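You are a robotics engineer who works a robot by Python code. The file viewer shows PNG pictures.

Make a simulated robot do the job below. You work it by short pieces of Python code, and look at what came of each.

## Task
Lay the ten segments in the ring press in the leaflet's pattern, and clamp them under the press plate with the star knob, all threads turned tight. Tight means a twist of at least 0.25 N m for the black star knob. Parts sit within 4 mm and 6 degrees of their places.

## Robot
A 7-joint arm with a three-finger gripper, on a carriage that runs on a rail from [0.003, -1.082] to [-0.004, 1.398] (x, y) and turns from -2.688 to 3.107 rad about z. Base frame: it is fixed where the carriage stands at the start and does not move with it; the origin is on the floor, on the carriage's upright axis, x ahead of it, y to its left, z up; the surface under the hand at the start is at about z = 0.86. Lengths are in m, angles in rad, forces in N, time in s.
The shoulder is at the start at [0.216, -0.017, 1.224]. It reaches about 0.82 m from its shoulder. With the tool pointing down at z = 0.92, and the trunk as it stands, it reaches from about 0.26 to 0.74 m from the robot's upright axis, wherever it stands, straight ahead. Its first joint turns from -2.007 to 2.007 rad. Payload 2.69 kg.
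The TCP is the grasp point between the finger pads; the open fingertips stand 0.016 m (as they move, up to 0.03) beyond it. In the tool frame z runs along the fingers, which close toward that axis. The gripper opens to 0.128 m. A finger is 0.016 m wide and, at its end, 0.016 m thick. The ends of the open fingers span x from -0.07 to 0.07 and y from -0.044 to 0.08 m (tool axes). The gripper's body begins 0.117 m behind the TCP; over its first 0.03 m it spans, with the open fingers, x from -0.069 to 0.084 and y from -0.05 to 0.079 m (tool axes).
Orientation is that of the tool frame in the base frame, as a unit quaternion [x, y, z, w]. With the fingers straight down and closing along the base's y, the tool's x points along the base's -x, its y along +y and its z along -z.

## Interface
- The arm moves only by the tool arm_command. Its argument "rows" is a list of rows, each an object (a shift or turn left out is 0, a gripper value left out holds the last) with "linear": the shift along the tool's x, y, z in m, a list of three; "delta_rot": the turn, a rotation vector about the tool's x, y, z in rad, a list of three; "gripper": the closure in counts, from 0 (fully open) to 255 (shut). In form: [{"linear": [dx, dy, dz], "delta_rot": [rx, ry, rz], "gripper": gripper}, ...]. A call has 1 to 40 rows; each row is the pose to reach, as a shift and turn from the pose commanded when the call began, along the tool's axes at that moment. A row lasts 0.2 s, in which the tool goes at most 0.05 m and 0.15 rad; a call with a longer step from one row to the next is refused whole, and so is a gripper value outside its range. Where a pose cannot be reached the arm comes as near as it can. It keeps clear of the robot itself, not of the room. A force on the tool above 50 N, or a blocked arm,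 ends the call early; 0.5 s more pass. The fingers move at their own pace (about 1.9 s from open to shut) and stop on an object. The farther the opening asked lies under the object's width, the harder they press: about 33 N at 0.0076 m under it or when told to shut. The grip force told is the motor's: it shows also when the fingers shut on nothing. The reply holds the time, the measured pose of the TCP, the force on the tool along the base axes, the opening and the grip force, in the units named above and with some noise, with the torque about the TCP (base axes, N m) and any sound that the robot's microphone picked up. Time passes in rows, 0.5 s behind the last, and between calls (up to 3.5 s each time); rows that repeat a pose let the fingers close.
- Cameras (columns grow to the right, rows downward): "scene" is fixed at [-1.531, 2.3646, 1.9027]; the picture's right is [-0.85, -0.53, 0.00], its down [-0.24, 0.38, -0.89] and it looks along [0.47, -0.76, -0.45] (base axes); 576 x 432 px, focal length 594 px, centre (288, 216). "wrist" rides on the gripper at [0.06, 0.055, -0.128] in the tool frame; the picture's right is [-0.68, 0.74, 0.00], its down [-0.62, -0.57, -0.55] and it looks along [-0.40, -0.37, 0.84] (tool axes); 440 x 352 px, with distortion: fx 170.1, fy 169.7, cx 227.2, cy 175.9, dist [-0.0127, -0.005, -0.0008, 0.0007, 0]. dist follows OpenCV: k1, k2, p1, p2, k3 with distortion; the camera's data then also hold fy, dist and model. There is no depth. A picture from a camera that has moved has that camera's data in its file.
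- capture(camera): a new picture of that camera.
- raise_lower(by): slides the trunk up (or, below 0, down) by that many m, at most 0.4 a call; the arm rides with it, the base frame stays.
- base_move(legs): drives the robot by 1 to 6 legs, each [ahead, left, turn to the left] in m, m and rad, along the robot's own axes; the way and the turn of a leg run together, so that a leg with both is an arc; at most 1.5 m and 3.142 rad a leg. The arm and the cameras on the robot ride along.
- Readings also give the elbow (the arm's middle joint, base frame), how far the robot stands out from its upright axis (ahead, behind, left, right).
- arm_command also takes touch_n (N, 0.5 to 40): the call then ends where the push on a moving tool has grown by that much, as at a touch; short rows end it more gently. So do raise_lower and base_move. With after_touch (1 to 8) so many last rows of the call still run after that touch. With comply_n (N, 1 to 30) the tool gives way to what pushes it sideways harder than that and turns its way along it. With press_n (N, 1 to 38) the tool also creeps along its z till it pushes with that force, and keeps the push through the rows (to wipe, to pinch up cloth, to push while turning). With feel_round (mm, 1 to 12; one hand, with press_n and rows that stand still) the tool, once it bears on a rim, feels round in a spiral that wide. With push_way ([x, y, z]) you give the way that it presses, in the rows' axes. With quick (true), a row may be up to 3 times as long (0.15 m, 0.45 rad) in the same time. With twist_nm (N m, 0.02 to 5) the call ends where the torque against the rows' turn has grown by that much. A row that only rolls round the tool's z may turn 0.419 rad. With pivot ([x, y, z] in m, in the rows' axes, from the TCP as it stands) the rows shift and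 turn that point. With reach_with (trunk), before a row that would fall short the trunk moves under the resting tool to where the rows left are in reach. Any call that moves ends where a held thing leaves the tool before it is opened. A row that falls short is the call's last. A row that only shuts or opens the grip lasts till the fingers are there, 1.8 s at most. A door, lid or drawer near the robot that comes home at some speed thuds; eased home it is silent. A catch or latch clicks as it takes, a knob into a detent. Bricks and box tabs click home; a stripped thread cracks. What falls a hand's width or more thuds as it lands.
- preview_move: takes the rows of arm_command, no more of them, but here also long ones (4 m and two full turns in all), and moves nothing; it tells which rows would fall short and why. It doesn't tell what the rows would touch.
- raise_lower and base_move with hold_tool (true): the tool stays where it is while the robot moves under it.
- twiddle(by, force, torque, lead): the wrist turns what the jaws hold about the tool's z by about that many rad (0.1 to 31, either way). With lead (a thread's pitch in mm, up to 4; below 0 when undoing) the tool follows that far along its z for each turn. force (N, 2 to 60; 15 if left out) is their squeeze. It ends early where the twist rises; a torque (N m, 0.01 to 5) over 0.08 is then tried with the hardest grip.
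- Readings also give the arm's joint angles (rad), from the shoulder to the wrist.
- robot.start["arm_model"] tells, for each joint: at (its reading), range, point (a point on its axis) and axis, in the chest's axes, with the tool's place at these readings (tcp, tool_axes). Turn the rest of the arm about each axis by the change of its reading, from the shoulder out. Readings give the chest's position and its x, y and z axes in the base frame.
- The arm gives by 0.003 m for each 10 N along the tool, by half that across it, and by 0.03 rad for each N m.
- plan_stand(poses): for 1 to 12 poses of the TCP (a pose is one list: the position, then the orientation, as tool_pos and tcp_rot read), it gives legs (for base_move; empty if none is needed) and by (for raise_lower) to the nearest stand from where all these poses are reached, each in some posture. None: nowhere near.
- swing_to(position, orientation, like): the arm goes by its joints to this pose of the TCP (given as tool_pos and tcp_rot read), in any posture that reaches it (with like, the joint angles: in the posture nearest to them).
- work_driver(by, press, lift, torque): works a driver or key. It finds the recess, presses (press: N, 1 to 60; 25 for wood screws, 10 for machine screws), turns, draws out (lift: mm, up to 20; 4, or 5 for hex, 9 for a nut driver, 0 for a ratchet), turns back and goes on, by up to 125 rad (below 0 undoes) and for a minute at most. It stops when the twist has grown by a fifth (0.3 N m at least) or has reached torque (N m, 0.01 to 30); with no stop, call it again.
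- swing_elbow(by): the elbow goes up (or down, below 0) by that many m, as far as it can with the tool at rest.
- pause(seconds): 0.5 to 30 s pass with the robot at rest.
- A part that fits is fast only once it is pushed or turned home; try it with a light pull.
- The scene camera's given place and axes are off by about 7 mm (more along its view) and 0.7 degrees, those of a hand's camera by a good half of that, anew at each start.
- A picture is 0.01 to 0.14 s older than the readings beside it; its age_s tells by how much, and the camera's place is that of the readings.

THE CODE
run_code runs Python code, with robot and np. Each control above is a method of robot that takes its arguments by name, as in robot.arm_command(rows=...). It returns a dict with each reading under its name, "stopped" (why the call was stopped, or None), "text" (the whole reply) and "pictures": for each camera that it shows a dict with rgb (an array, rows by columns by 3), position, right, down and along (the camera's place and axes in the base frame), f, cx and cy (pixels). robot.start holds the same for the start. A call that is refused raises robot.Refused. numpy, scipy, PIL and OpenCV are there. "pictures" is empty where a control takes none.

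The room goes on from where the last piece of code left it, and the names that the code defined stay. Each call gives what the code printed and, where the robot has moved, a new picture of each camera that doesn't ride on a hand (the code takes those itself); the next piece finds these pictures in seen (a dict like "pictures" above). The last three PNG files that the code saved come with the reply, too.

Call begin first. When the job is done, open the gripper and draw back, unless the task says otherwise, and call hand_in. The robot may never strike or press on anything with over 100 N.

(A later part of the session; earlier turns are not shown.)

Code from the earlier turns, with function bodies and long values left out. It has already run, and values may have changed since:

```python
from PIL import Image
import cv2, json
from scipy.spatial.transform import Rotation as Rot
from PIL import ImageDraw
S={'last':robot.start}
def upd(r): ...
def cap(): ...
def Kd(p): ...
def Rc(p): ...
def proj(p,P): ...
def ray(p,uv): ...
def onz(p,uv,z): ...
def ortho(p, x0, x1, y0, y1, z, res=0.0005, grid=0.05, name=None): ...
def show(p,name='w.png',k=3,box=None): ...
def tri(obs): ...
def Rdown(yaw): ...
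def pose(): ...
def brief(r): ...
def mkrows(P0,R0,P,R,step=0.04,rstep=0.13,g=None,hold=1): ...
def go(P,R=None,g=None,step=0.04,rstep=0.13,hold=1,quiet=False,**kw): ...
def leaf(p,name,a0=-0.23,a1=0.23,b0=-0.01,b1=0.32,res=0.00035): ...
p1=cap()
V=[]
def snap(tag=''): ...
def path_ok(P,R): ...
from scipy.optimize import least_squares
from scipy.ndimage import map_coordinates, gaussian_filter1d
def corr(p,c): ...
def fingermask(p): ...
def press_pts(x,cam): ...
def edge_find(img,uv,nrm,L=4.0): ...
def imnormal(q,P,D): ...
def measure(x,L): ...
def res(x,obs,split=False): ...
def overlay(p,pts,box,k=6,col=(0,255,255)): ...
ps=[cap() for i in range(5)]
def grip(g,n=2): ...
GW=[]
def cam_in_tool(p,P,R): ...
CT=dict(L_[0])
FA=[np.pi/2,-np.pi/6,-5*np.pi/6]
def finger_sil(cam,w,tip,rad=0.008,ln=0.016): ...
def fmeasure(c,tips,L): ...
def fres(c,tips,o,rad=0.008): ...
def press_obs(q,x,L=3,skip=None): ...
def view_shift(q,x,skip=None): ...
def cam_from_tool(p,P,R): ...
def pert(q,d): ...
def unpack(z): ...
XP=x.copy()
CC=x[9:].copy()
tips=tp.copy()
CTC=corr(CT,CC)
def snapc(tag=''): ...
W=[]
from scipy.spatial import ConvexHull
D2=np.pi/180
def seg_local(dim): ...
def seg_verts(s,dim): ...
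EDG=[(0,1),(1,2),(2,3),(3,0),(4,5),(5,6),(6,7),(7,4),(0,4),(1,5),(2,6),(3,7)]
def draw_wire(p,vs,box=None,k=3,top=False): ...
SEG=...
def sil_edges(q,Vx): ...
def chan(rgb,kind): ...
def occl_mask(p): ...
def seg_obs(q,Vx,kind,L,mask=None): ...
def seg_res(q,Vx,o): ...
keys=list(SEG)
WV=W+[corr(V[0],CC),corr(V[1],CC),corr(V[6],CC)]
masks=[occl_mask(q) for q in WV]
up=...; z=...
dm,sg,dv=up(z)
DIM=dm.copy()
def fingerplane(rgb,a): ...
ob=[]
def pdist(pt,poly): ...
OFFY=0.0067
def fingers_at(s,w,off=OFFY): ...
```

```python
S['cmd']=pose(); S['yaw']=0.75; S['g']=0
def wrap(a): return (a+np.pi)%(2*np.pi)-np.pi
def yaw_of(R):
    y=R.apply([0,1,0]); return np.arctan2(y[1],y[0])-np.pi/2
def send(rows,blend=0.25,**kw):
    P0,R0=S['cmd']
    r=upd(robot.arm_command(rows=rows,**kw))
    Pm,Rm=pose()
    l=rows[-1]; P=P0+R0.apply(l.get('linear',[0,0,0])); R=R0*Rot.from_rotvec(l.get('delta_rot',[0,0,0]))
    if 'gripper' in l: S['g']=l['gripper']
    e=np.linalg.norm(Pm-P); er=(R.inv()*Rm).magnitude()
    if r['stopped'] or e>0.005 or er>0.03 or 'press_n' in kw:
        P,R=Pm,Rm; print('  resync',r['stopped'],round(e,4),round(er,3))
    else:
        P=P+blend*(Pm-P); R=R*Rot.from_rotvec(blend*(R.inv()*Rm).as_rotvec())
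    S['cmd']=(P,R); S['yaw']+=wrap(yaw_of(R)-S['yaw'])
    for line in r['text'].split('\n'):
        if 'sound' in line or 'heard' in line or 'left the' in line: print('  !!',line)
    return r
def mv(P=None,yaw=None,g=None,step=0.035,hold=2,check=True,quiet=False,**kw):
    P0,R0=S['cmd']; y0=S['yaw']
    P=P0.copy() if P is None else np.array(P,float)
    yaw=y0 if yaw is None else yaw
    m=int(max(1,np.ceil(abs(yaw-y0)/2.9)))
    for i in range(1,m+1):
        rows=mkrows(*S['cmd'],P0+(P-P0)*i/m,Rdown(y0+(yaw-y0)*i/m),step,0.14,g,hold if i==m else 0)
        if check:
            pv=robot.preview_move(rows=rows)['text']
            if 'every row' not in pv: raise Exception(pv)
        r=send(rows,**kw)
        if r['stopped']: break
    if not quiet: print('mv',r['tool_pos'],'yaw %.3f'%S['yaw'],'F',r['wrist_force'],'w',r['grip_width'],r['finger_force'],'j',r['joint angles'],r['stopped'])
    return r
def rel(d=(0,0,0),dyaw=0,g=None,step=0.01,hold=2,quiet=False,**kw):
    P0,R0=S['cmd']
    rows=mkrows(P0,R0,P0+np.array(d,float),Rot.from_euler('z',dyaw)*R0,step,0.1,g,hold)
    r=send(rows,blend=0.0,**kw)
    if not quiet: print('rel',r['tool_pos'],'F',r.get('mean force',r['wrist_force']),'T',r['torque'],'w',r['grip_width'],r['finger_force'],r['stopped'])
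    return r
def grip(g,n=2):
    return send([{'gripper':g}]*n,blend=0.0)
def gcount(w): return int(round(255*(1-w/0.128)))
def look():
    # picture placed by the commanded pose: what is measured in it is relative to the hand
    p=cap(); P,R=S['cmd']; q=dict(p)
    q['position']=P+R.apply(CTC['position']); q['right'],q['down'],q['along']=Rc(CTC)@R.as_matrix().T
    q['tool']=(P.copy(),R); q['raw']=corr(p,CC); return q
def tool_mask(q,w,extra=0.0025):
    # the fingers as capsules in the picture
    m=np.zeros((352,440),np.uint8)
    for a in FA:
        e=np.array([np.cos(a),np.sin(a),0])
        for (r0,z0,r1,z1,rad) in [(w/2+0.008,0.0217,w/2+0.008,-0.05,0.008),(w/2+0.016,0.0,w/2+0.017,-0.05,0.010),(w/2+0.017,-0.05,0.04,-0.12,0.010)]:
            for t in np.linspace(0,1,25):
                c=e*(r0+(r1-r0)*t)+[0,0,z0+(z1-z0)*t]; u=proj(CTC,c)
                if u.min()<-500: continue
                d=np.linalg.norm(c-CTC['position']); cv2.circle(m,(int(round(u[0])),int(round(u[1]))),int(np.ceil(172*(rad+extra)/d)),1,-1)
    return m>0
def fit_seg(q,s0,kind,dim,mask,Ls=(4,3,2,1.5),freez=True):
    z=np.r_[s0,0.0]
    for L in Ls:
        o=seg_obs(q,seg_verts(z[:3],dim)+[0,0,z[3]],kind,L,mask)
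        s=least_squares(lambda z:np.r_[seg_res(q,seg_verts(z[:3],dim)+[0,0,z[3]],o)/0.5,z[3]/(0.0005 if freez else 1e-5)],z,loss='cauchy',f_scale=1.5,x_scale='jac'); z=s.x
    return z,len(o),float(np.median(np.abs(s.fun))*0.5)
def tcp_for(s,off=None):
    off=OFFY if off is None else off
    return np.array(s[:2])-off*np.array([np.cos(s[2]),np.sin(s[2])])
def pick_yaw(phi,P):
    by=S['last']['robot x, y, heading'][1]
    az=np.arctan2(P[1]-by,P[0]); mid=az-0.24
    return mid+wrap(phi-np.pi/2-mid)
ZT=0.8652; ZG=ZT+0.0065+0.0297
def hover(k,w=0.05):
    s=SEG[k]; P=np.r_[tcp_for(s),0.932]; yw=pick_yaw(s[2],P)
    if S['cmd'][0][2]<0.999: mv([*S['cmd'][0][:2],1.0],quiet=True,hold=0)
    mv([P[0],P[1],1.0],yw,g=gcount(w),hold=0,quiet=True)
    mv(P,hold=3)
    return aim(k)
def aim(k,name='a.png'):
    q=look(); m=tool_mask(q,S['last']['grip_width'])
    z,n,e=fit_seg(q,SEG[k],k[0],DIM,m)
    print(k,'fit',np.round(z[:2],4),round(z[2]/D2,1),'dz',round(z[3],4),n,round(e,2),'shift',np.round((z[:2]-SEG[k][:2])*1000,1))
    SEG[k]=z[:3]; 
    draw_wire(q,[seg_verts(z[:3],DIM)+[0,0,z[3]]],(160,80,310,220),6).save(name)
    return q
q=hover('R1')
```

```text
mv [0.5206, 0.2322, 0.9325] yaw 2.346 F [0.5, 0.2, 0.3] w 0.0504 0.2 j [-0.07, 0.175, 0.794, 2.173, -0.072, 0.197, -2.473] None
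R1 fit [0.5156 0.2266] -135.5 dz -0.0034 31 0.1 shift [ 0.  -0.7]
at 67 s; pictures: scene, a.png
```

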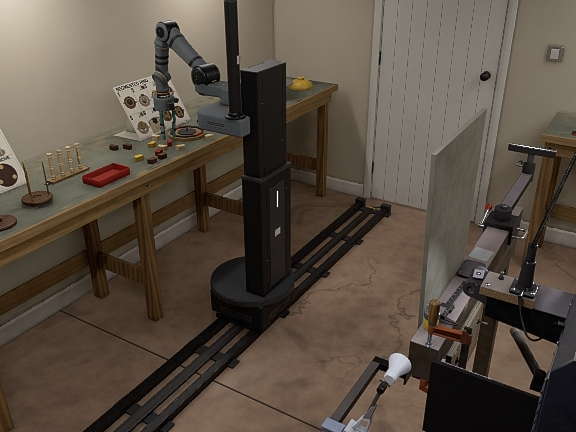

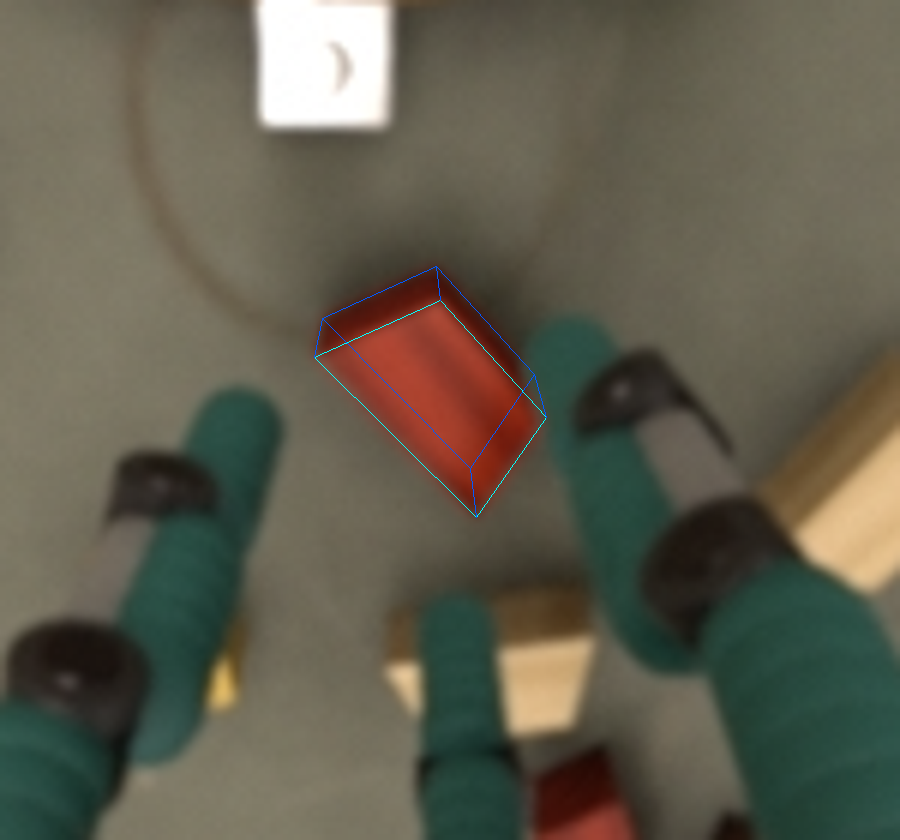

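```python
def fit_dims(q,s0,kind,mask,dim):
    z=np.r_[s0,0.0]
    def dd(b): return dim+np.array([1.45*b,0.75*b+0.0,b,0,0])
    for L in (3,2,1.5):
        o=seg_obs(q,seg_verts(z[:3],dd(z[3])),kind,L,mask)
        s=least_squares(lambda z:seg_res(q,seg_verts(z[:3],dd(z[3])),o)/0.5,z,loss='cauchy',f_scale=1.5,x_scale='jac'); z=s.x
    return z,dd(z[3]),len(o),np.median(np.abs(s.fun))*0.5
m=tool_mask(q,0.0504)
z,dd,n,e=fit_dims(q,SEG['R1'],'R',m,DIM); print(z,dd,n,e)
SEG['R1']=z[:3]; qh=q
P=tcp_for(SEG['R1']); print(P-S['cmd'][0][:2])
rel([*(P-S['cmd'][0][:2]),0],wrap(SEG['R1'][2]-np.pi/2-S['yaw']))
rel([0,0,0.905-S['cmd'][0][2]],touch_n=4)
q=look(); print(S['cmd'][0]); m=tool_mask(q,0.0504)
z,dd,n,e=fit_dims(q,SEG['R1'],'R',m,DIM); print(z,dd,n,e)
draw_wire(q,[seg_verts(z[:3],dd)],(160,80,310,220),6).save('a.png')
r=rel([0,0,-0.014],step=0.001,touch_n=2.5)
print(r['text'])
rel([0,0,0.0065])
```

```text
[ 5.16095749e-01  2.25442472e-01 -2.36492094e+00 -1.16268019e-03] [0.04580177 0.03071009 0.02368648 0.86524261 0.88778933] 33 0.2263320329446129
[ 0.00044486 -0.00192465]
rel [0.5217, 0.2305, 0.9336] F [-0.2, -0.01, 0.04] T [0.0, -0.04, 0.04] w 0.0504 0.0 None
rel [0.5209, 0.231, 0.9054] F [-0.21, -0.4, -0.57] T [0.02, 0.0, 0.02] w 0.0504 0.0 None
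[0.52087453 0.23013856 0.905     ]
[ 5.15217001e-01  2.25094582e-01 -2.35661159e+00 -5.66304715e-04] [0.04666652 0.03115737 0.02428285 0.86524261 0.88778933] 34 0.0767851337289943
rel [0.5201, 0.2294, 0.8903] F [0.35, -0.32, 0.06] T [-0.02, 0.02, 0.0] w 0.0504 0.0 None
t: 72.9
tool_pos: [0.5201, 0.2294, 0.8903]
tcp_rot: [0.922, -0.387, 0.001, 0.001]
wrist_force: [0.1, 0.3, 0.6]
mean force: [0.35, -0.32, 0.06]
torque: [-0.02, 0.02, 0.0]
grip_width: 0.0504
finger_force: 0.0
joint angles: [-0.072, 0.182, 0.942, 2.124, -0.072, 0.086, -2.423]
elbow: [0.4698, 0.2353, 1.3997]
joints allow a turn about the tool's z of: [5.76, -0.524]
trunk travel left (down, up): [-0.878, 0.112]
robot x, y, heading: [-0.0018, 0.2502, 0.002]
stands out: [0.591, 0.219, 1.356, 1.544]
chest position: [-0.0002, 0.2531, 1.2608]
chest axes: [[1.0, 0.003, 0.0], [-0.003, 1.0, -0.0001], [0.0, 0.0001, 1.0]]
rel [0.5201, 0.2305, 0.8985] F [-0.17, 0.05, 0.3] T [-0.01, 0.01, 0.0] w 0.0504 0.0 None
at 74 s; pictures: scene, a.png
```

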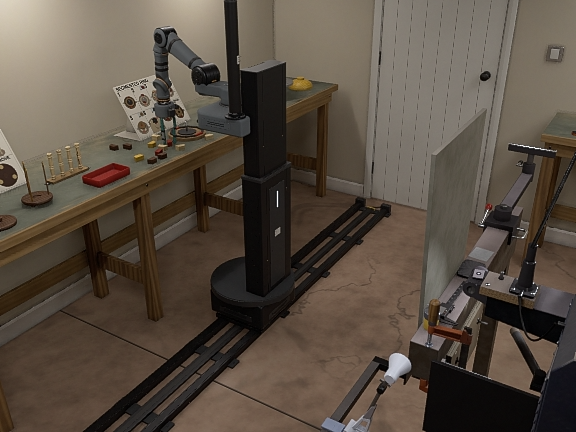

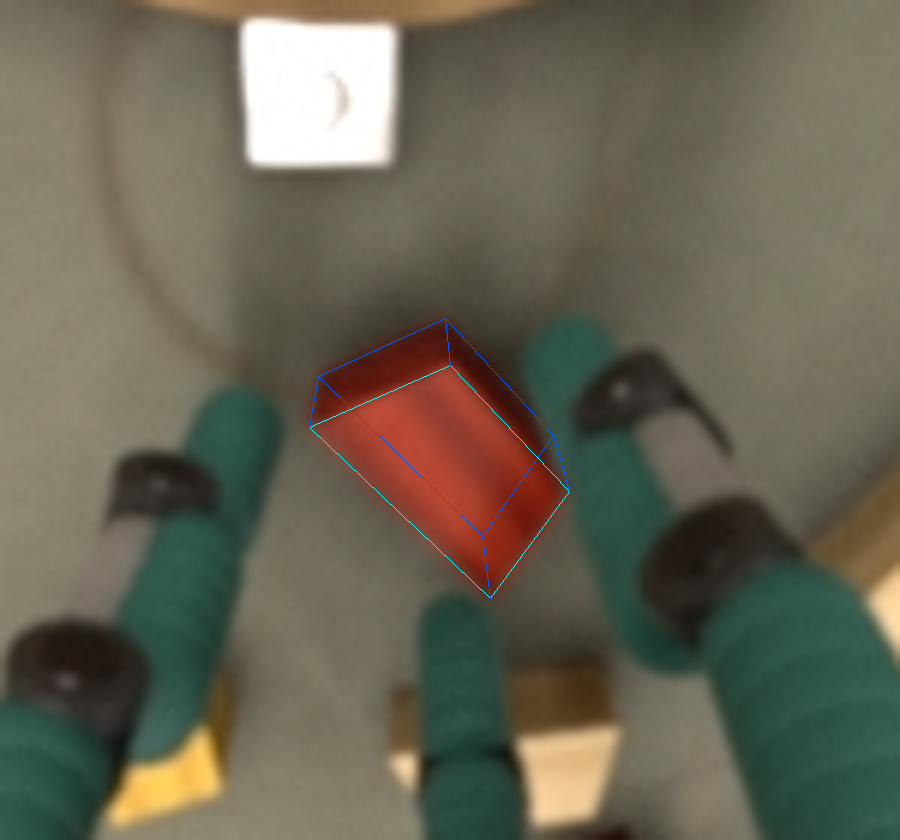

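```python
print(S['cmd'][0])
r=rel([0,0,-0.018],step=0.001,touch_n=2.5)
print(r['text'])
r=upd(robot.pause(seconds=1)); print(r['tool_pos'],r['mean force'])
qt=look(); print(qt['raw']['position'],qt['position'])
show(qt,'a.png',6,(160,80,310,220))
```

```text
[0.52087453 0.23013856 0.8975    ]
  resync stopped in row 11: the force on the tool changed by as much as was asked; the commanded pose now lies on the row's line, as far along as the tool got 0.0092 0.002
rel [0.5213, 0.2308, 0.8887] F [0.9, 0.3, -0.1] T [0.01, 0.01, 0.0] w 0.0504 0.0 stopped in row 11: the force on the tool changed by as much as was asked; the commanded pose now lies on the row's line, as far along as the tool got
t: 76.3
tool_pos: [0.5213, 0.2308, 0.8887]
tcp_rot: [0.922, -0.387, 0.001, 0.001]
wrist_force: [0.9, 0.3, -0.1]
torque: [0.01, 0.01, 0.0]
grip_width: 0.0504
finger_force: 0.0
joint angles: [-0.07, 0.178, 0.948, 2.122, -0.072, 0.082, -2.421]
elbow: [0.4728, 0.2358, 1.3996]
joints allow a turn about the tool's z of: [5.76, -0.698]
trunk travel left (down, up): [-0.878, 0.112]
robot x, y, heading: [-0.0018, 0.2502, 0.002]
stands out: [0.591, 0.218, 1.356, 1.544]
chest position: [-0.0002, 0.2531, 1.2608]
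chest axes: [[1.0, 0.003, 0.0], [-0.003, 1.0, 0.0], [0.0, 0.0, 1.0]]
stopped in row 11: the force on the tool changed by as much as was asked; the commanded pose now lies on the row's line, as far along as the tool got
[0.5213, 0.2308, 0.8887] [-0.16, -0.01, 0.43]
[0.5271696  0.14931281 1.02980693] [0.52761129 0.14700145 1.02711917]
at 77 s; pictures: scene, a.png
```

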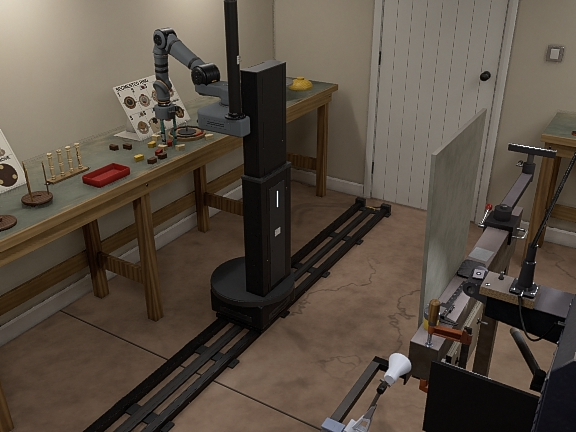

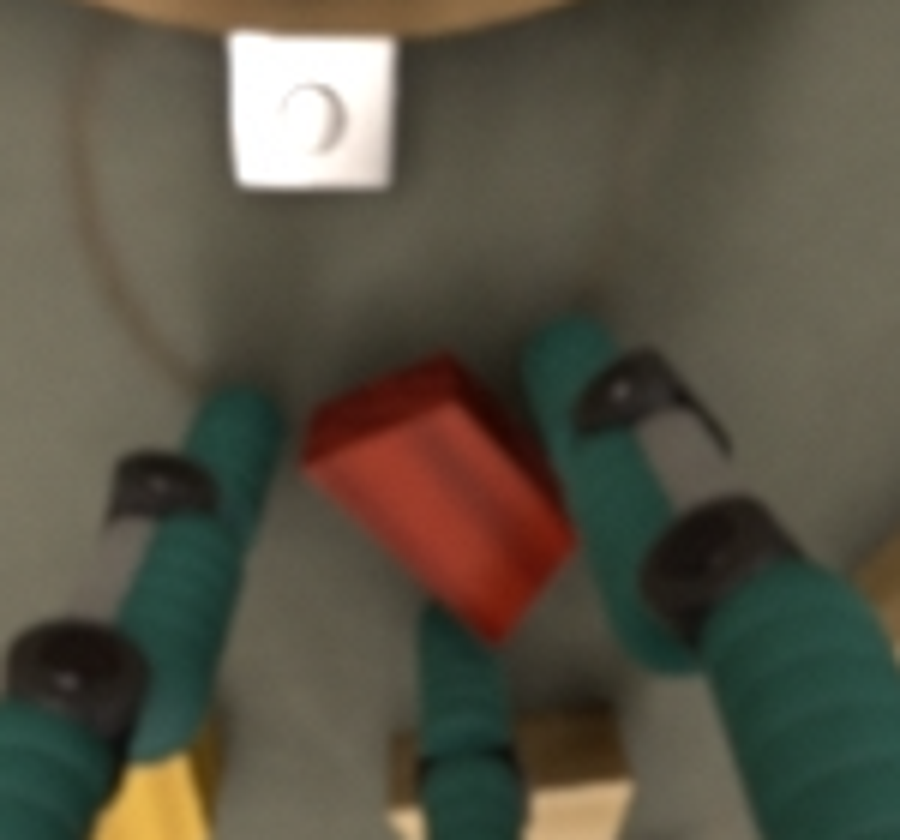

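```python
U=[]
def snapraw():
    p=dict(cap()); p['tool']=pose(); p['cmd']=S['cmd']; p['w']=S['last']['grip_width']; return p
U.append(snapraw())
for d in ([0,0,0.0065],[0,0,0.04],[0,0,0.06],[0.06,0,0],[-0.06,0.08,0],[-0.06,-0.08,0],[0.06,-0.06,0.0],[0,0.06,0.08]):
    rel(d,step=0.02,hold=3); U.append(snapraw())
ims=[u['rgb'] for u in U]
Image.fromarray(np.vstack([np.hstack(ims[:3]),np.hstack(ims[3:6]),np.hstack(ims[6:9])])).save('w.png')
```

```text
rel [0.5207, 0.2302, 0.8972] F [-0.11, 0.08, 0.08] T [0.02, 0.04, 0.0] w 0.0504 0.1 None
rel [0.5215, 0.2302, 0.937] F [-0.1, 0.11, 0.22] T [0.02, 0.01, 0.0] w 0.0504 0.1 None
rel [0.5216, 0.2306, 0.9958] F [0.02, 0.1, 0.41] T [0.02, 0.02, 0.0] w 0.0504 0.1 None
rel [0.5806, 0.232, 0.996] F [0.08, 0.2, -0.08] T [0.01, -0.01, 0.0] w 0.0504 0.1 None
rel [0.5205, 0.3107, 0.9965] F [-0.1, 0.21, -0.03] T [-0.03, 0.04, -0.02] w 0.0504 0.1 None
rel [0.4613, 0.2306, 0.9956] F [0.12, 0.01, -0.19] T [-0.01, 0.04, -0.01] w 0.0504 0.1 None
rel [0.521, 0.1711, 0.9967] F [0.09, -0.29, -0.01] T [0.01, -0.02, 0.01] w 0.0504 0.1 None
rel [0.5215, 0.2293, 1.0765] F [-0.05, 0.11, 0.5] T [0.01, 0.0, 0.0] w 0.0504 0.0 None
at 90 s; pictures: scene, w.png
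```

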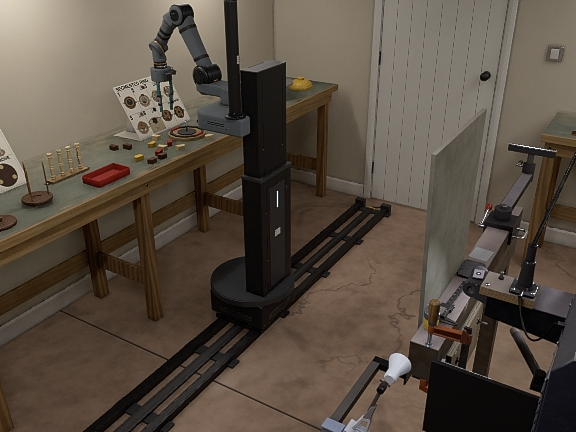

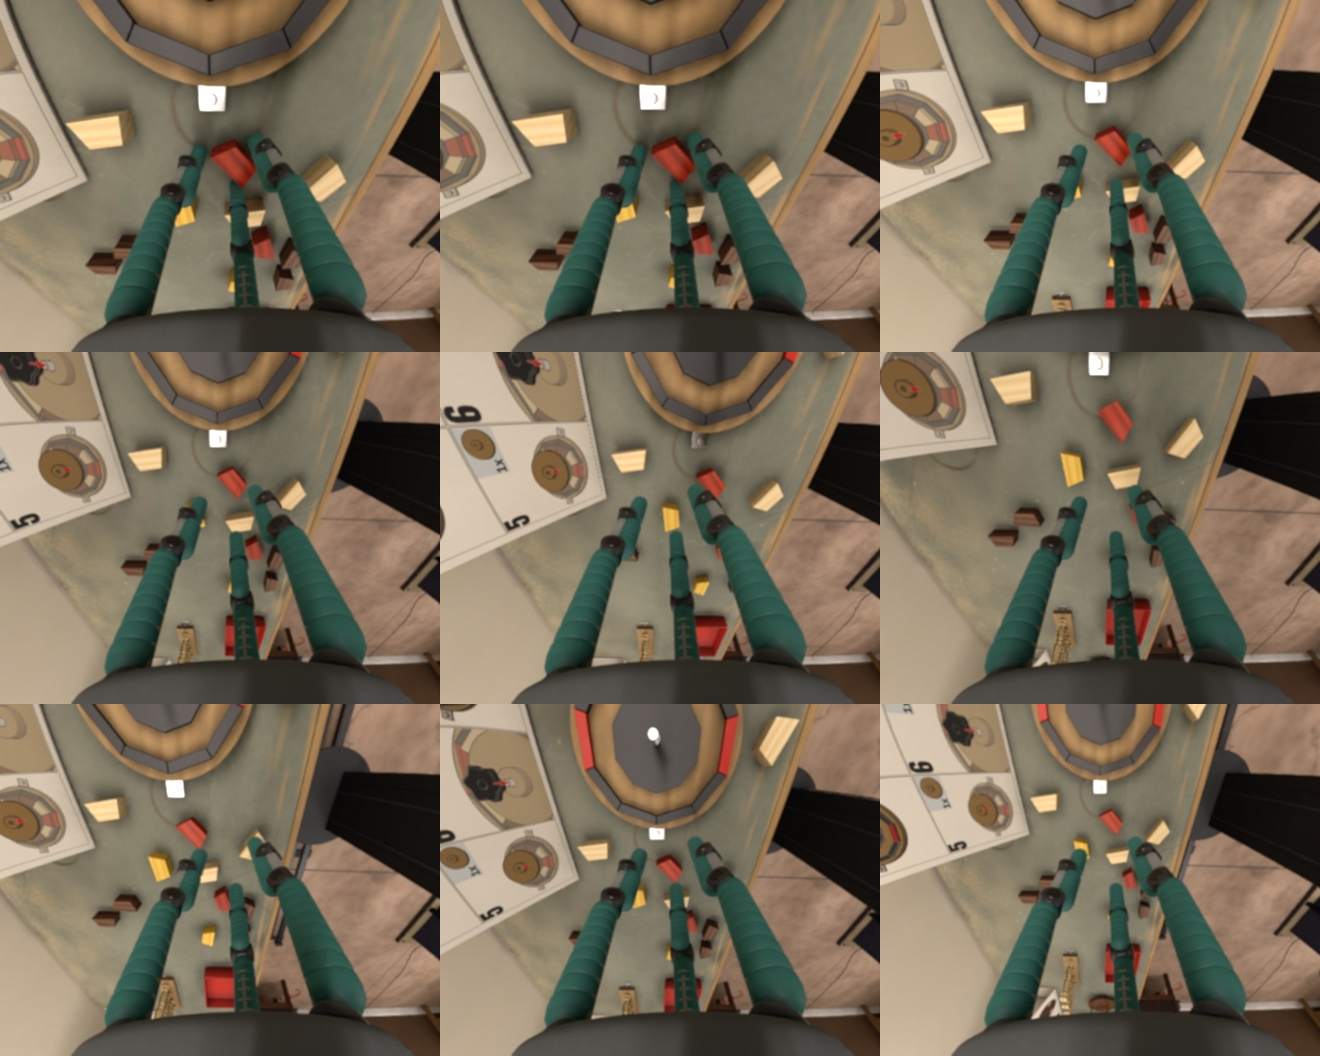

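```python
GAM=2.2
def lin(q):
    if q.get('_g')!=GAM: q['_lin']=(q['rgb']/255.)**GAM; q['_g']=GAM
    return q['_lin']
def edges_rgb(im,uv,N,L,minrel=0.045):
    # vectorised: strongest colour step along each normal
    s=np.arange(-L-2.5,L+2.51,0.25); T=np.c_[-N[:,1],N[:,0]]
    pr=0
    for o in(-1,0,1):
        P=(uv[:,None,:]+s[None,:,None]*N[:,None,:]+o*T[:,None,:])
        pr=pr+np.stack([map_coordinates(im[...,c],[P[...,1],P[...,0]],order=1,mode='nearest') for c in range(3)],-1)/3
    g=np.linalg.norm(gaussian_filter1d(pr,2.5,axis=1,order=1)*4,axis=2)
    g2=np.where(np.abs(s)[None]<=L,g,-1); i=g2.argmax(1); ar=np.arange(len(uv))
    d=(g[ar,i-1]-g[ar,i+1])/(2*(g[ar,i-1]-2*g[ar,i]+g[ar,i+1])-1e-12)
    ok=(np.abs(s[i])<L-0.01)&(g[ar,i]>minrel*np.linalg.norm(pr.mean(1),axis=1))
    return uv+N*(s[i]+np.clip(d,-1,1)*0.25)[:,None],ok
def inimg(uv,mask):
    ok=(uv[:,0]>6)&(uv[:,0]<434)&(uv[:,1]>6)&(uv[:,1]<295)
    u=np.clip(uv,0,[439,351]).astype(int)
    return ok&~mask[u[:,1],u[:,0]]
def prism_samples(q,Vx,minw=4.0,sp=2.5):
    n=len(Vx)//2; uv=proj(q,Vx)
    if uv.min()<-200: return np.zeros((0,3))
    c=Vx.mean(0); vis=[];wid=[]
    for i in range(n):
        j=(i+1)%n; nn=np.cross(Vx[j]-Vx[i],Vx[i+n]-Vx[i]); nn*=np.sign(nn@(Vx[i]-c))
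        vis.append(nn@(q['position']-Vx[i])>0)
        t=uv[j+n]-uv[i+n]; t/=np.linalg.norm(t); dd=(uv[i]+uv[j]-uv[i+n]-uv[j+n])/2; wid.append(abs(t[0]*dd[1]-t[1]*dd[0]))
    ed=[]
    for i in range(n):
        j=(i+1)%n
        if not vis[i] or wid[i]<0.4: ed.append((i+n,j+n))
        elif wid[i]>minw: ed+=[(i+n,j+n),(i,j)]
        if vis[i]!=vis[j] and (wid[i] if vis[i] else wid[j])>minw: ed.append((j,j+n))
    out=[]
    for i,j in ed:
        ln=np.linalg.norm(uv[j]-uv[i])
        if ln>6: out+=[(i,j,f) for f in np.linspace(2.8/ln,1-2.8/ln,max(1,int((ln-5.6)/sp)+1))]
    return np.array(out).reshape(-1,3)
def seg_obs(q,Vx,kind,L,mask):
    o=prism_samples(q,Vx)
    if len(o)==0: return np.zeros((0,7))
    i=o[:,0].astype(int);j=o[:,1].astype(int);f=o[:,2:3]
    uv=proj(q,Vx[i]*(1-f)+Vx[j]*f); t=proj(q,Vx[j])-proj(q,Vx[i]); t/=np.linalg.norm(t,axis=1,keepdims=True); N=np.c_[-t[:,1],t[:,0]]
    k=inimg(uv,mask)
    if not k.any(): return np.zeros((0,7))
    E,ok=edges_rgb(lin(q),uv[k],N[k],L)
    return np.c_[o[k],E,N[k]][ok]
def press_obs2(q,x,L,mask,keep=None):
    P,D,Kk=press_pts(x,q['position']); uv,N=imnormal(q,P,D)
    k=inimg(uv,mask)
    if keep is not None: k&=keep(P,Kk,uv)
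    idx=np.where(k)[0]
    if len(idx)==0: return idx,np.zeros((0,2)),np.zeros((0,2))
    E,ok=edges_rgb(lin(q),uv[idx],N[idx],L)
    return idx[ok],E[ok],N[idx][ok]
def uncorr(p,c):
    q=dict(p); M=Rot.from_rotvec(c[3:6]).inv().as_matrix()@Rc(p); q['position']=p['position']-M.T@c[:3]; q['right'],q['down'],q['along']=M; return q
CC0=CC.copy()
ALL=V+[uncorr(w,CC0) for w in W]+U
for a in ALL: a.setdefault('w',0.128); lin(a)
AM=[tool_mask(a,a['w'],0.004)|occl_mask(a) for a in ALL]
FV=[(0.128,V[0]['rgb'],0),(0.128,ps[0]['rgb'],0),(0.128,p1['rgb'],0),(0.128,W[3]['rgb'],0)]+[(w,p['rgb'],i+1) for i,(g,w,p) in enumerate(GW[:4])]+[(0.0504,U[i]['rgb'],2) for i in (3,5,7)]
def fmeasure(c,tips,L,k):
    o=[]; q=intr(corr(CT,c),k)
    for w,rgb,ti in FV:
        P,D,F=finger_sil(q['position'],w,tips[ti]); uv,N=imnormal(q,P,D)
        E,ok=edges_rgb((rgb/255.)**GAM,uv,N,L); o.append((np.where(ok)[0],E[ok],N[ok]))
    return o
def intr(q,k):
    q=dict(q); q['f']=170.1*(1+k[0]); q['fy']=169.7*(1+k[0]); q['cx']=227.2+k[1]*170; q['cy']=175.9+k[2]*170; q['dist']=np.array([-0.0127+k[3],-0.005,-0.0008,0.0007,0]); return q
def fres(c,tips,o,rad,k):
    q=intr(corr(CT,c),k); out=[]
    for (w,rgb,ti),(idx,E,N) in zip(FV,o):
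        P,D,F=finger_sil(q['position'],w,tips[ti],rad); out.append(((proj(q,P[idx])-E)*N).sum(1))
    return out
from scipy.sparse import lil_matrix
SEG['R1']=np.array([0.5156,0.2268,-135.5*D2])
na=len(ALL)
def UP(z): return z[:15],z[15:20],z[20],z[21:25],z[25:30],z[30:66].reshape(12,3),z[66:].reshape(na,6)
def joint(z,Ls,kprior):
    for L in Ls:
        x,tp,rad,kk,dm,sg,dv=UP(z)
        qs=[intr(pert(corr(a,x[9:]),d),kk) for a,d in zip(ALL,dv)]
        po=[press_obs2(q,x,L,m) for q,m in zip(qs,AM)]
        so=[]
        for q,m in zip(qs,AM):
            oo=[]
            for n_,(s_,k) in enumerate(zip(sg,keys)):
                o=seg_obs(q,seg_verts(s_,dm),k[0],L,m)
                if len(o): o[:,:2]+=8*n_; oo.append(o)
            so.append(np.concatenate(oo) if oo else np.zeros((0,7)))
        fo=fmeasure(x[9:],tp,L,kk)
        cams=[q['position'] for q in qs]
        pm=[]
        for c_,(idx,E,N) in zip(cams,po):
            P,D,Kk=press_pts(x,c_); kind=Kk[idx,1]; top=P[idx,2]>x[3]+1e-6
            pm.append((Kk[idx,0],kind,top,np.array([-0.6,-0.2,0.2,0.6])[idx%4]))
        def ppts(x,m):
            k,kind,top,s_=m; a=x[2]+k*np.pi/5; ap=np.array([x[5],x[7],x[8]])[kind]; zt=np.where(top,np.array([x[4],x[6],x[6]])[kind],x[3]); t=s_*ap*np.tan(np.pi/10)
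            return np.c_[x[0]+ap*np.cos(a)-t*np.sin(a),x[1]+ap*np.sin(a)+t*np.cos(a),zt]
        def parts(z):
            x,tp,rad,kk,dm,sg,dv=UP(z); VS=np.concatenate([seg_verts(s_,dm) for s_ in sg]); out=[]
            for a,d,(idx,E,N),m,o in zip(ALL,dv,po,pm,so):
                q=intr(pert(corr(a,x[9:]),d),kk)
                r1=((proj(q,ppts(x,m))-E)*N).sum(1)/0.5 if len(idx) else np.zeros(0)
                out.append(np.r_[r1,seg_res(q,VS,o)/0.5,d[:3]/0.0007,d[3:]/0.0015])
            out.append(np.concatenate([o/0.5 for o in fres(x[9:],tp,fo,rad,kk)]+[[(tp[0]-0.016)/0.0004],kk/kprior]))
            return out
        pr=parts(z); n=sum(map(len,pr)); Sp=lil_matrix((n,len(z)),dtype=int); i0=0
        for v,o in enumerate(pr):
            Sp[i0:i0+len(o),:66]=1
            if v<na: Sp[i0:i0+len(o),66+6*v:72+6*v]=1
            i0+=len(o)
        from scipy.optimize._numdiff import approx_derivative,group_columns
        gr=group_columns(Sp); F=lambda z:np.concatenate(parts(z))
        for it in range(3):
            r0=F(z); J=approx_derivative(F,z,method='2-point',abs_step=1e-6,sparsity=(Sp,gr)).toarray()
            w=1/(1+(r0/1.2)**2); pri=np.concatenate([np.arange(len(o))>=len(o)-(6 if v<na else 5) for v,o in enumerate(pr)]); w[pri]=1
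            H=J.T@(J*w[:,None]); z=z-np.linalg.solve(H,J.T@(w*r0))
    x,tp,rad,kk,dm,sg,dv=UP(z); sd=np.sqrt(np.diag(np.linalg.inv(H)))
    print('med',np.median(np.abs(r0))*0.5,n); print('press',np.round(x[:9],4).tolist()); print('cam',np.round(x[9:],4),np.round(sd[9:15],4)); print('tips',np.round(tp,4),round(rad,5),'k',np.round(kk,4),np.round(sd[21:25],4)); print('dim',np.round(dm,4)); print('dv rms',np.round(np.sqrt((dv**2).mean(0))*1000,2))
    return z
z0=np.r_[XP,tips,0.008,np.zeros(4),DIM,np.concatenate([SEG[k] for k in keys]),np.zeros(6*na)]
import time; t0=time.time()
z1=joint(z0,(3,2,1.5),1e-5); print(time.time()-t0)
z2=joint(z1,(1.5,),0.01)
```

```text
med 0.12662092473441952 6305
press [0.5396, 0.0611, 0.0032, 0.8828, 0.8877, 0.05, 0.8894, 0.0747, 0.0885]
cam [-0.0037  0.0034 -0.0106 -0.0061 -0.0063  0.0037] [0.0001 0.0002 0.0004 0.0005 0.0006 0.0006]
tips [0.016  0.0277 0.0302 0.0301 0.0299] 0.00791 k [ 0. -0. -0. -0.] [0. 0. 0. 0.]
dim [0.0478 0.0315 0.0245 0.8639 0.8879]
dv rms [0.59 0.7  0.71 0.72 0.99 0.84]
46.34550094604492
med 0.11789976559196932 6293
press [0.5396, 0.061, 0.003, 0.8831, 0.888, 0.05, 0.8896, 0.0747, 0.0885]
cam [-0.0041  0.0032 -0.0103 -0.0096 -0.0051  0.0035] [0.0001 0.0003 0.0005 0.0012 0.0006 0.0006]
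tips [0.0161 0.0276 0.0301 0.0301 0.0298] 0.00792 k [-0.0012 -0.0033 -0.0051  0.0003] [0.0017 0.0006 0.0014 0.0003]
dim [0.0478 0.0315 0.0246 0.8642 0.8881]
dv rms [0.59 0.67 0.74 0.7  0.88 0.96]
at 90 s; pictures: none, as the robot has not moved
```

```python
x,tp,rad,kk,dm,sg,dv=UP(z2)
XP=x.copy(); CC=x[9:].copy(); KK=kk.copy(); DIM=dm.copy()
for k,s_ in zip(keys,sg): SEG[k]=s_.copy()
CTC=intr(corr(CT,CC),KK)
print('touch view TCP z',(pert(corr(U[0],CC),dv[len(V)+4])['position'][2]+CTC['position'][2]))
print(np.round(dv[len(V)+4:,:3]*1000,1))
def look():
    p=cap(); P,R=S['cmd']; q=intr(p,KK)
    q['position']=P+R.apply(CTC['position']); q['right'],q['down'],q['along']=Rc(CTC)@R.as_matrix().T
    q['tool']=(P.copy(),R); q['raw']=intr(corr(p,CC),KK); q['w']=S['last']['grip_width']; return q
def aim(k,name='a.png'):
    q=look(); m=tool_mask(q,q['w'],0.002)
    z,n,e=fit_seg(q,SEG[k],k[0],DIM,m,Ls=(3,2,1.5),freez=False)
    print(k,'fit',np.round(z[:2],4),round(z[2]/D2,1),n,round(e,2),'shift',np.round((z[:2]-SEG[k][:2])*1000,1),round((z[2]-SEG[k][2])/D2,1))
    SEG[k]=z[:3]
    draw_wire(q,[seg_verts(z[:3],DIM)+[0,0,z[3]]],(160,80,310,220),6).save(name)
    return q
ZG=0.8990; OFFY=0.0068
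def centre_on(k,off=None):
    d=tcp_for(SEG[k],off)-S['cmd'][0][:2]; dy=wrap(SEG[k][2]-np.pi/2-S['yaw'])
    assert np.linalg.norm(d)<0.006 and abs(dy)<0.12
    return rel([*d,0],dy,quiet=True,hold=1)
q=hover('R1'); centre_on('R1')
rel([0,0,ZG-S['cmd'][0][2]],touch_n=4)
q=aim('R1'); centre_on('R1')
for g in (172,178,182,186,190):
    r=grip(g); print(g,r['grip_width'],r['finger_force'],r['wrist_force'])
    if r['finger_force']>12: break
q=aim('R1','b.png')
```

```text
touch view TCP z 0.8914084587645391
[[-0.5 -1.4 -0.2]
 [ 0.9 -0.7  0.6]
 [ 0.6  0.1  0.6]
 [-0.   0.6 -1.2]
 [ 0.1  0.  -0.3]
 [-0.2 -1.4  0.9]
 [ 0.7 -0.2  0.6]
 [ 0.  -0.5  1.8]
 [ 0.4  0.2 -0.4]]
mv [0.5191, 0.2323, 0.932] yaw 2.361 F [-0.7, 0.5, 0.5] w 0.0504 0.0 j [-0.005, 0.082, 0.796, 2.175, -0.035, 0.199, -2.501] None
R1 fit [0.5147 0.2262] -135.5 29 0.16 shift [-0.  -1.3] -0.8
rel [0.519, 0.2301, 0.899] F [-0.1, 0.03, -0.25] T [0.0, -0.01, 0.0] w 0.0504 0.1 None
R1 fit [0.5152 0.2261] -134.6 50 0.19 shift [ 0.5 -0.1] 0.9
172 0.0411 0.0 [0.2, 0.2, 0.2]
178 0.0391 1.1 [0.1, 0.1, 0.0]
182 0.0384 6.6 [0.8, 0.3, -0.3]
186 0.0384 11.8 [0.0, 0.3, 0.5]
190 0.0384 19.0 [0.8, 0.8, -0.2]
R1 fit [0.5146 0.2255] -133.1 27 0.07 shift [-0.6 -0.6] 1.5
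at 99 s; pictures: scene, a.png, b.png
```

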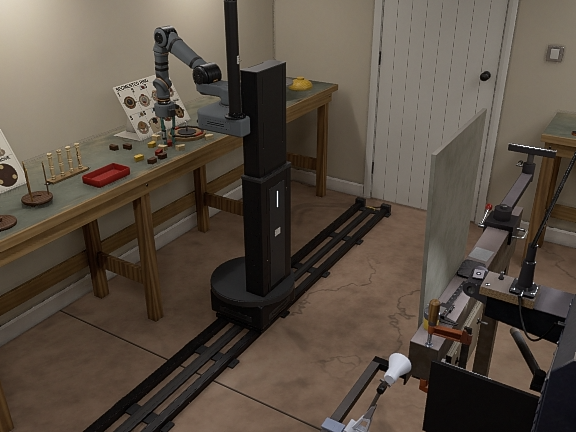

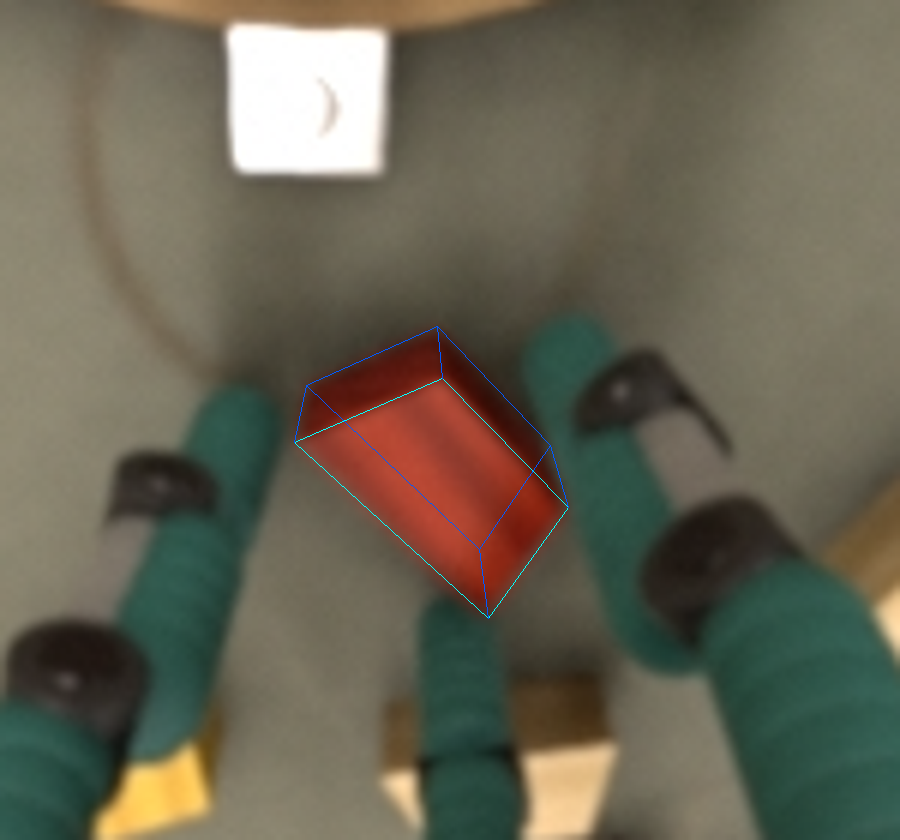

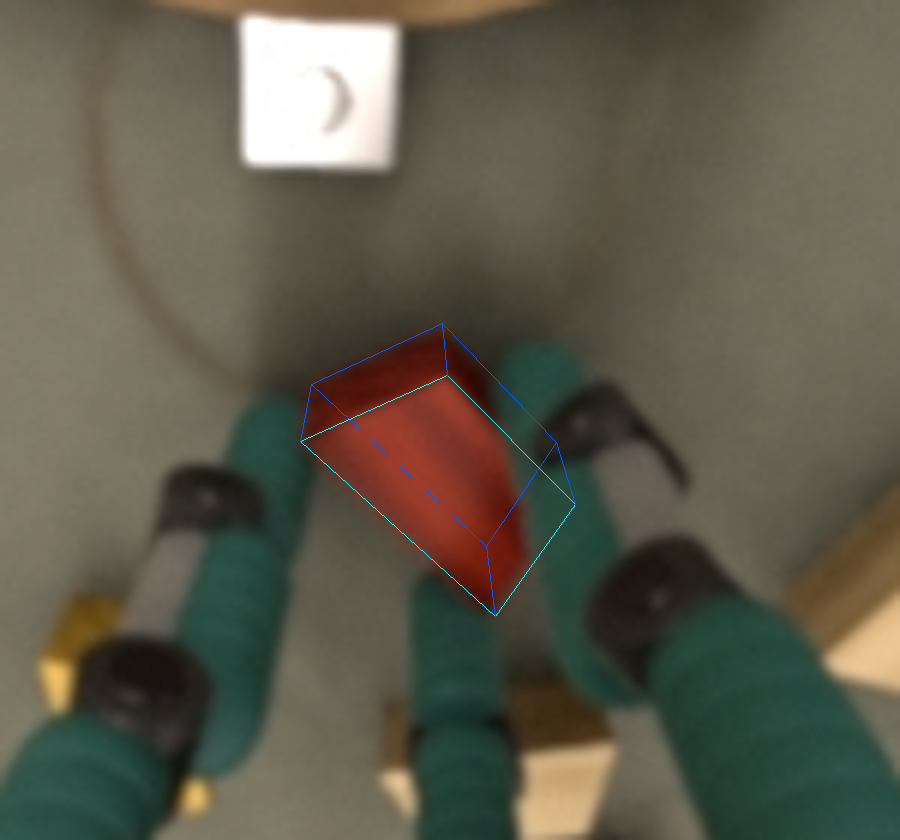

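```python
def slot_pose(k,x=None,ap=0.0624):
    x=XP if x is None else x
    a=x[2]+k*np.pi/5
    return np.array([x[0]+ap*np.cos(a),x[1]+ap*np.sin(a),a+np.pi])
def hull_mask(q,Vx,grow=3):
    m=np.zeros((352,440),np.uint8); uv=proj(q,Vx)
    if uv.min()<-300: return m>0
    cv2.fillConvexPoly(m,cv2.convexHull(np.round(uv).astype(np.int32)),1)
    if grow: m=cv2.dilate(m,cv2.getStructuringElement(cv2.MORPH_ELLIPSE,(2*grow+1,2*grow+1)))
    return m>0
PLACED={}
def pdim(zb=None):
    d=DIM.copy(); zb=XP[3] if zb is None else zb; d[4]=zb+DIM[4]-DIM[3]; d[3]=zb; return d
def fit_press(q,mask,verbose=True):
    d=np.zeros(4)
    def xx(d):
        x=XP.copy(); x[:3]+=d[[0,1,3]]; x[[3,4,6]]+=d[2]; return x
    for k,s_ in PLACED.items(): mask=mask|hull_mask(q,seg_verts(s_,pdim()),4)
    for L in (3,2,1.5):
        idx,E,N=press_obs2(q,xx(d),L,mask)
        cam=q['position']
        s=least_squares(lambda d:np.r_[((proj(q,press_pts(xx(d),cam)[0][idx])-E)*N).sum(1)/0.5,d[3]/0.01],d,loss='cauchy',f_scale=1.2,x_scale='jac'); d=s.x
    if verbose: print('press d(mm,mrad)',np.round(d*1000,2),len(idx),round(float(np.median(np.abs(s.fun))*0.5),2))
    return xx(d)
H={}
def held_dim(q):
    d=DIM.copy(); zb=q['tool'][0][2]-H['drop']; d[4]=zb+DIM[4]-DIM[3]; d[3]=zb; return d
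def tool_axes2(R):
    ey=R.apply([0,1,0])[:2]; ex=R.apply([1,0,0])[:2]; return ex/np.linalg.norm(ex),ey/np.linalg.norm(ey)
def held_pose(P,R,h):
    ex,ey=tool_axes2(R); return np.r_[P[:2]+ex*h[0]+ey*h[1],np.arctan2(ey[1],ey[0])+h[2]]
def fit_held(q,verbose=True):
    P,R=q['tool']; dm=held_dim(q); m=tool_mask(q,q['w'],0.0012)
    # the far finger is behind the segment: keep only the two near ones out
    h=H['h'].copy()
    for L in (3,2,1.5):
        o=seg_obs(q,seg_verts(held_pose(P,R,h),dm),'',L,m)
        s=least_squares(lambda h:np.r_[seg_res(q,seg_verts(held_pose(P,R,h),dm),o)/0.5,h[2]/0.015],h,loss='cauchy',f_scale=1.2,x_scale='jac'); h=s.x
    if verbose: print('held x,y(mm),deg',np.round(h[:2]*1000,2),round(h[2]/D2,2),len(o),round(float(np.median(np.abs(s.fun))*0.5),2))
    return h
def draw_slot(q,x,h,name='a.png',box=(140,40,330,220),k=6):
    vs=[seg_verts(held_pose(*q['tool'],h),held_dim(q))] if h is not None else []
    I=draw_wire(q,vs,box,k); D=ImageDraw.Draw(I)
    for u,v in proj(q,press_pts(x,q['position'])[0]):
        u=(u-box[0]+0.5)*k;v=(v-box[1]+0.5)*k; D.ellipse([u-1.5,v-1.5,u+1.5,v+1.5],fill='yellow')
    I.save(name)
def took(q):
    H['drop']=S['cmd'][0][2]-DIM[3]; H['h']=np.array([0,OFFY,0]); H['h']=fit_held(q)
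def target_for(sp,h):
    ey=np.array([np.cos(sp[2]-h[2]),np.sin(sp[2]-h[2])]); ex=np.array([-ey[1],ey[0]])
    return sp[:2]-ex*h[0]-ey*h[1],sp[2]-h[2]
def carry(k,clear=0.010,ap=0.0624):
    mv([*S['cmd'][0][:2],1.005],quiet=True,hold=0,step=0.025)
    xy,phi=target_for(slot_pose(k,ap=ap),H['h']); yw=pick_yaw(phi,xy)
    mv([*xy,1.005],yw,quiet=True,hold=0,step=0.03)
    return mv([*xy,XP[3]+H['drop']+clear],hold=3,step=0.02,touch_n=5)
def measure_slot(k,ap=0.0624,name='a.png'):
    q=look(); h=fit_held(q); H['h']=h
    m=tool_mask(q,q['w'],0.003)|hull_mask(q,seg_verts(held_pose(*q['tool'],h),held_dim(q)),4)
    x=fit_press(q,m); draw_slot(q,x,h,name)
    xy,phi=target_for(slot_pose(k,x,ap),h); d=xy-S['cmd'][0][:2]; dy=wrap(phi-np.pi/2-S['yaw']); dz=x[3]+H['drop']-S['cmd'][0][2]
    ex,ey=tool_axes2(S['cmd'][1])
    print('to go: tang %.2f rad(in) %.2f mm, yaw %.2f deg, dz %.1f'%(d@ex*1000,d@ey*1000,dy/D2,dz*1000))
    return d,dy,dz,q
print('tool x check',tool_axes2(S['cmd'][1]))
took(q)
carry(0)
d,dy,dz,q=measure_slot(0)
```

```text
tool x check (array([ 0.71214276, -0.70203468]), array([-0.70203474, -0.7121427 ]))
held x,y(mm),deg [0.01 7.53] 0.86 31 0.12
mv [0.6096, 0.0603, 0.9287] yaw 1.559 F [0.4, 0.6, -1.2] w 0.0384 18.5 j [0.213, 0.175, 1.028, 1.499, -0.176, 0.716, -2.136] None
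held x,y(mm),deg [0.62 5.5 ] 0.58 27 0.11
press d(mm,mrad) [ 0.87 -1.56 -1.49 -2.97] 75 0.19
to go: tang 0.91 rad(in) 1.17 mm, yaw 0.11 deg, dz -11.7
at 106 s; pictures: scene, a.png
```

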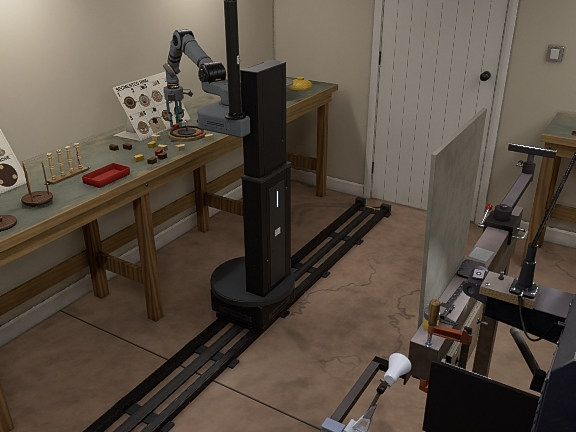

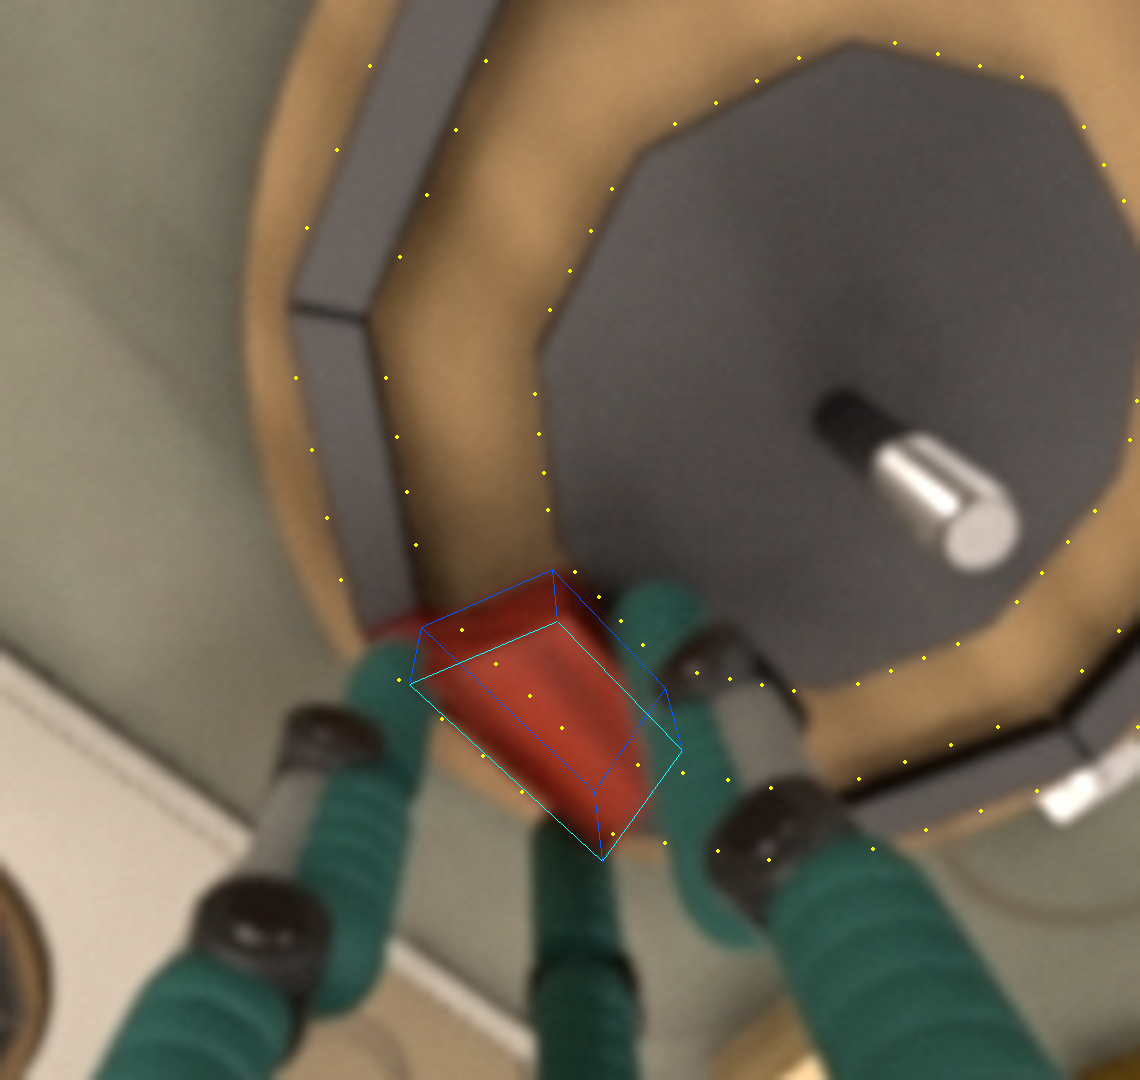

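```python
def fit_held(q,verbose=True,name=None):
    P,R=q['tool']; m=tool_mask(q,q['w'],0.001)
    w=q['w']; ymech=(w/2-(w/4-0.004))/2
    z=np.r_[H['h'][0],ymech,0,H['drop']]
    def VV(z):
        d=DIM.copy(); zb=P[2]-z[3]; d[4]=zb+DIM[4]-DIM[3]; d[3]=zb
        return seg_verts(held_pose(P,R,z[:3]),d)
    for L in (2.5,2,1.5):
        o=seg_obs(q,VV(z),'',L,m)
        s=least_squares(lambda z:np.r_[seg_res(q,VV(z),o)/0.5,(z[1]-ymech)/0.0001,z[2]/0.008,(z[3]-H['drop'])/0.0015],z,loss='soft_l1',f_scale=1.5,x_scale='jac'); z=s.x
    if verbose: print('held x,y,drop(mm)',np.round(z[[0,1,3]]*1000,2),'deg',round(z[2]/D2,2),len(o),round(float(np.median(np.abs(s.fun))*0.5),2),'drop0',round(H['drop']*1000,1))
    if name:
        I=draw_wire(q,[VV(z)],(190,120,275,195),12); D=ImageDraw.Draw(I)
        for u,v in o[:,3:5]:
            u=(u-190+0.5)*12;v=(v-120+0.5)*12; D.ellipse([u-2,v-2,u+2,v+2],fill='yellow')
        I.save(name)
    return z
H['h']=np.array([0,OFFY,0])
mv([*S['cmd'][0][:2],1.005],quiet=True,hold=0,step=0.025)
mv([0.60,-0.06,1.005],hold=2)
q=look(); zh=fit_held(q,name='a.png')
```

```text
mv [0.6006, -0.0607, 1.0044] yaw 1.559 F [1.0, 0.7, -0.8] w 0.0384 18.2 j [0.38, 0.194, 0.984, 1.206, -0.305, 1.112, -2.429] None
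held x,y,drop(mm) [-0.1   6.8  35.46] deg 0.15 35 0.1 drop0 34.8
at 109 s; pictures: scene, a.png
```

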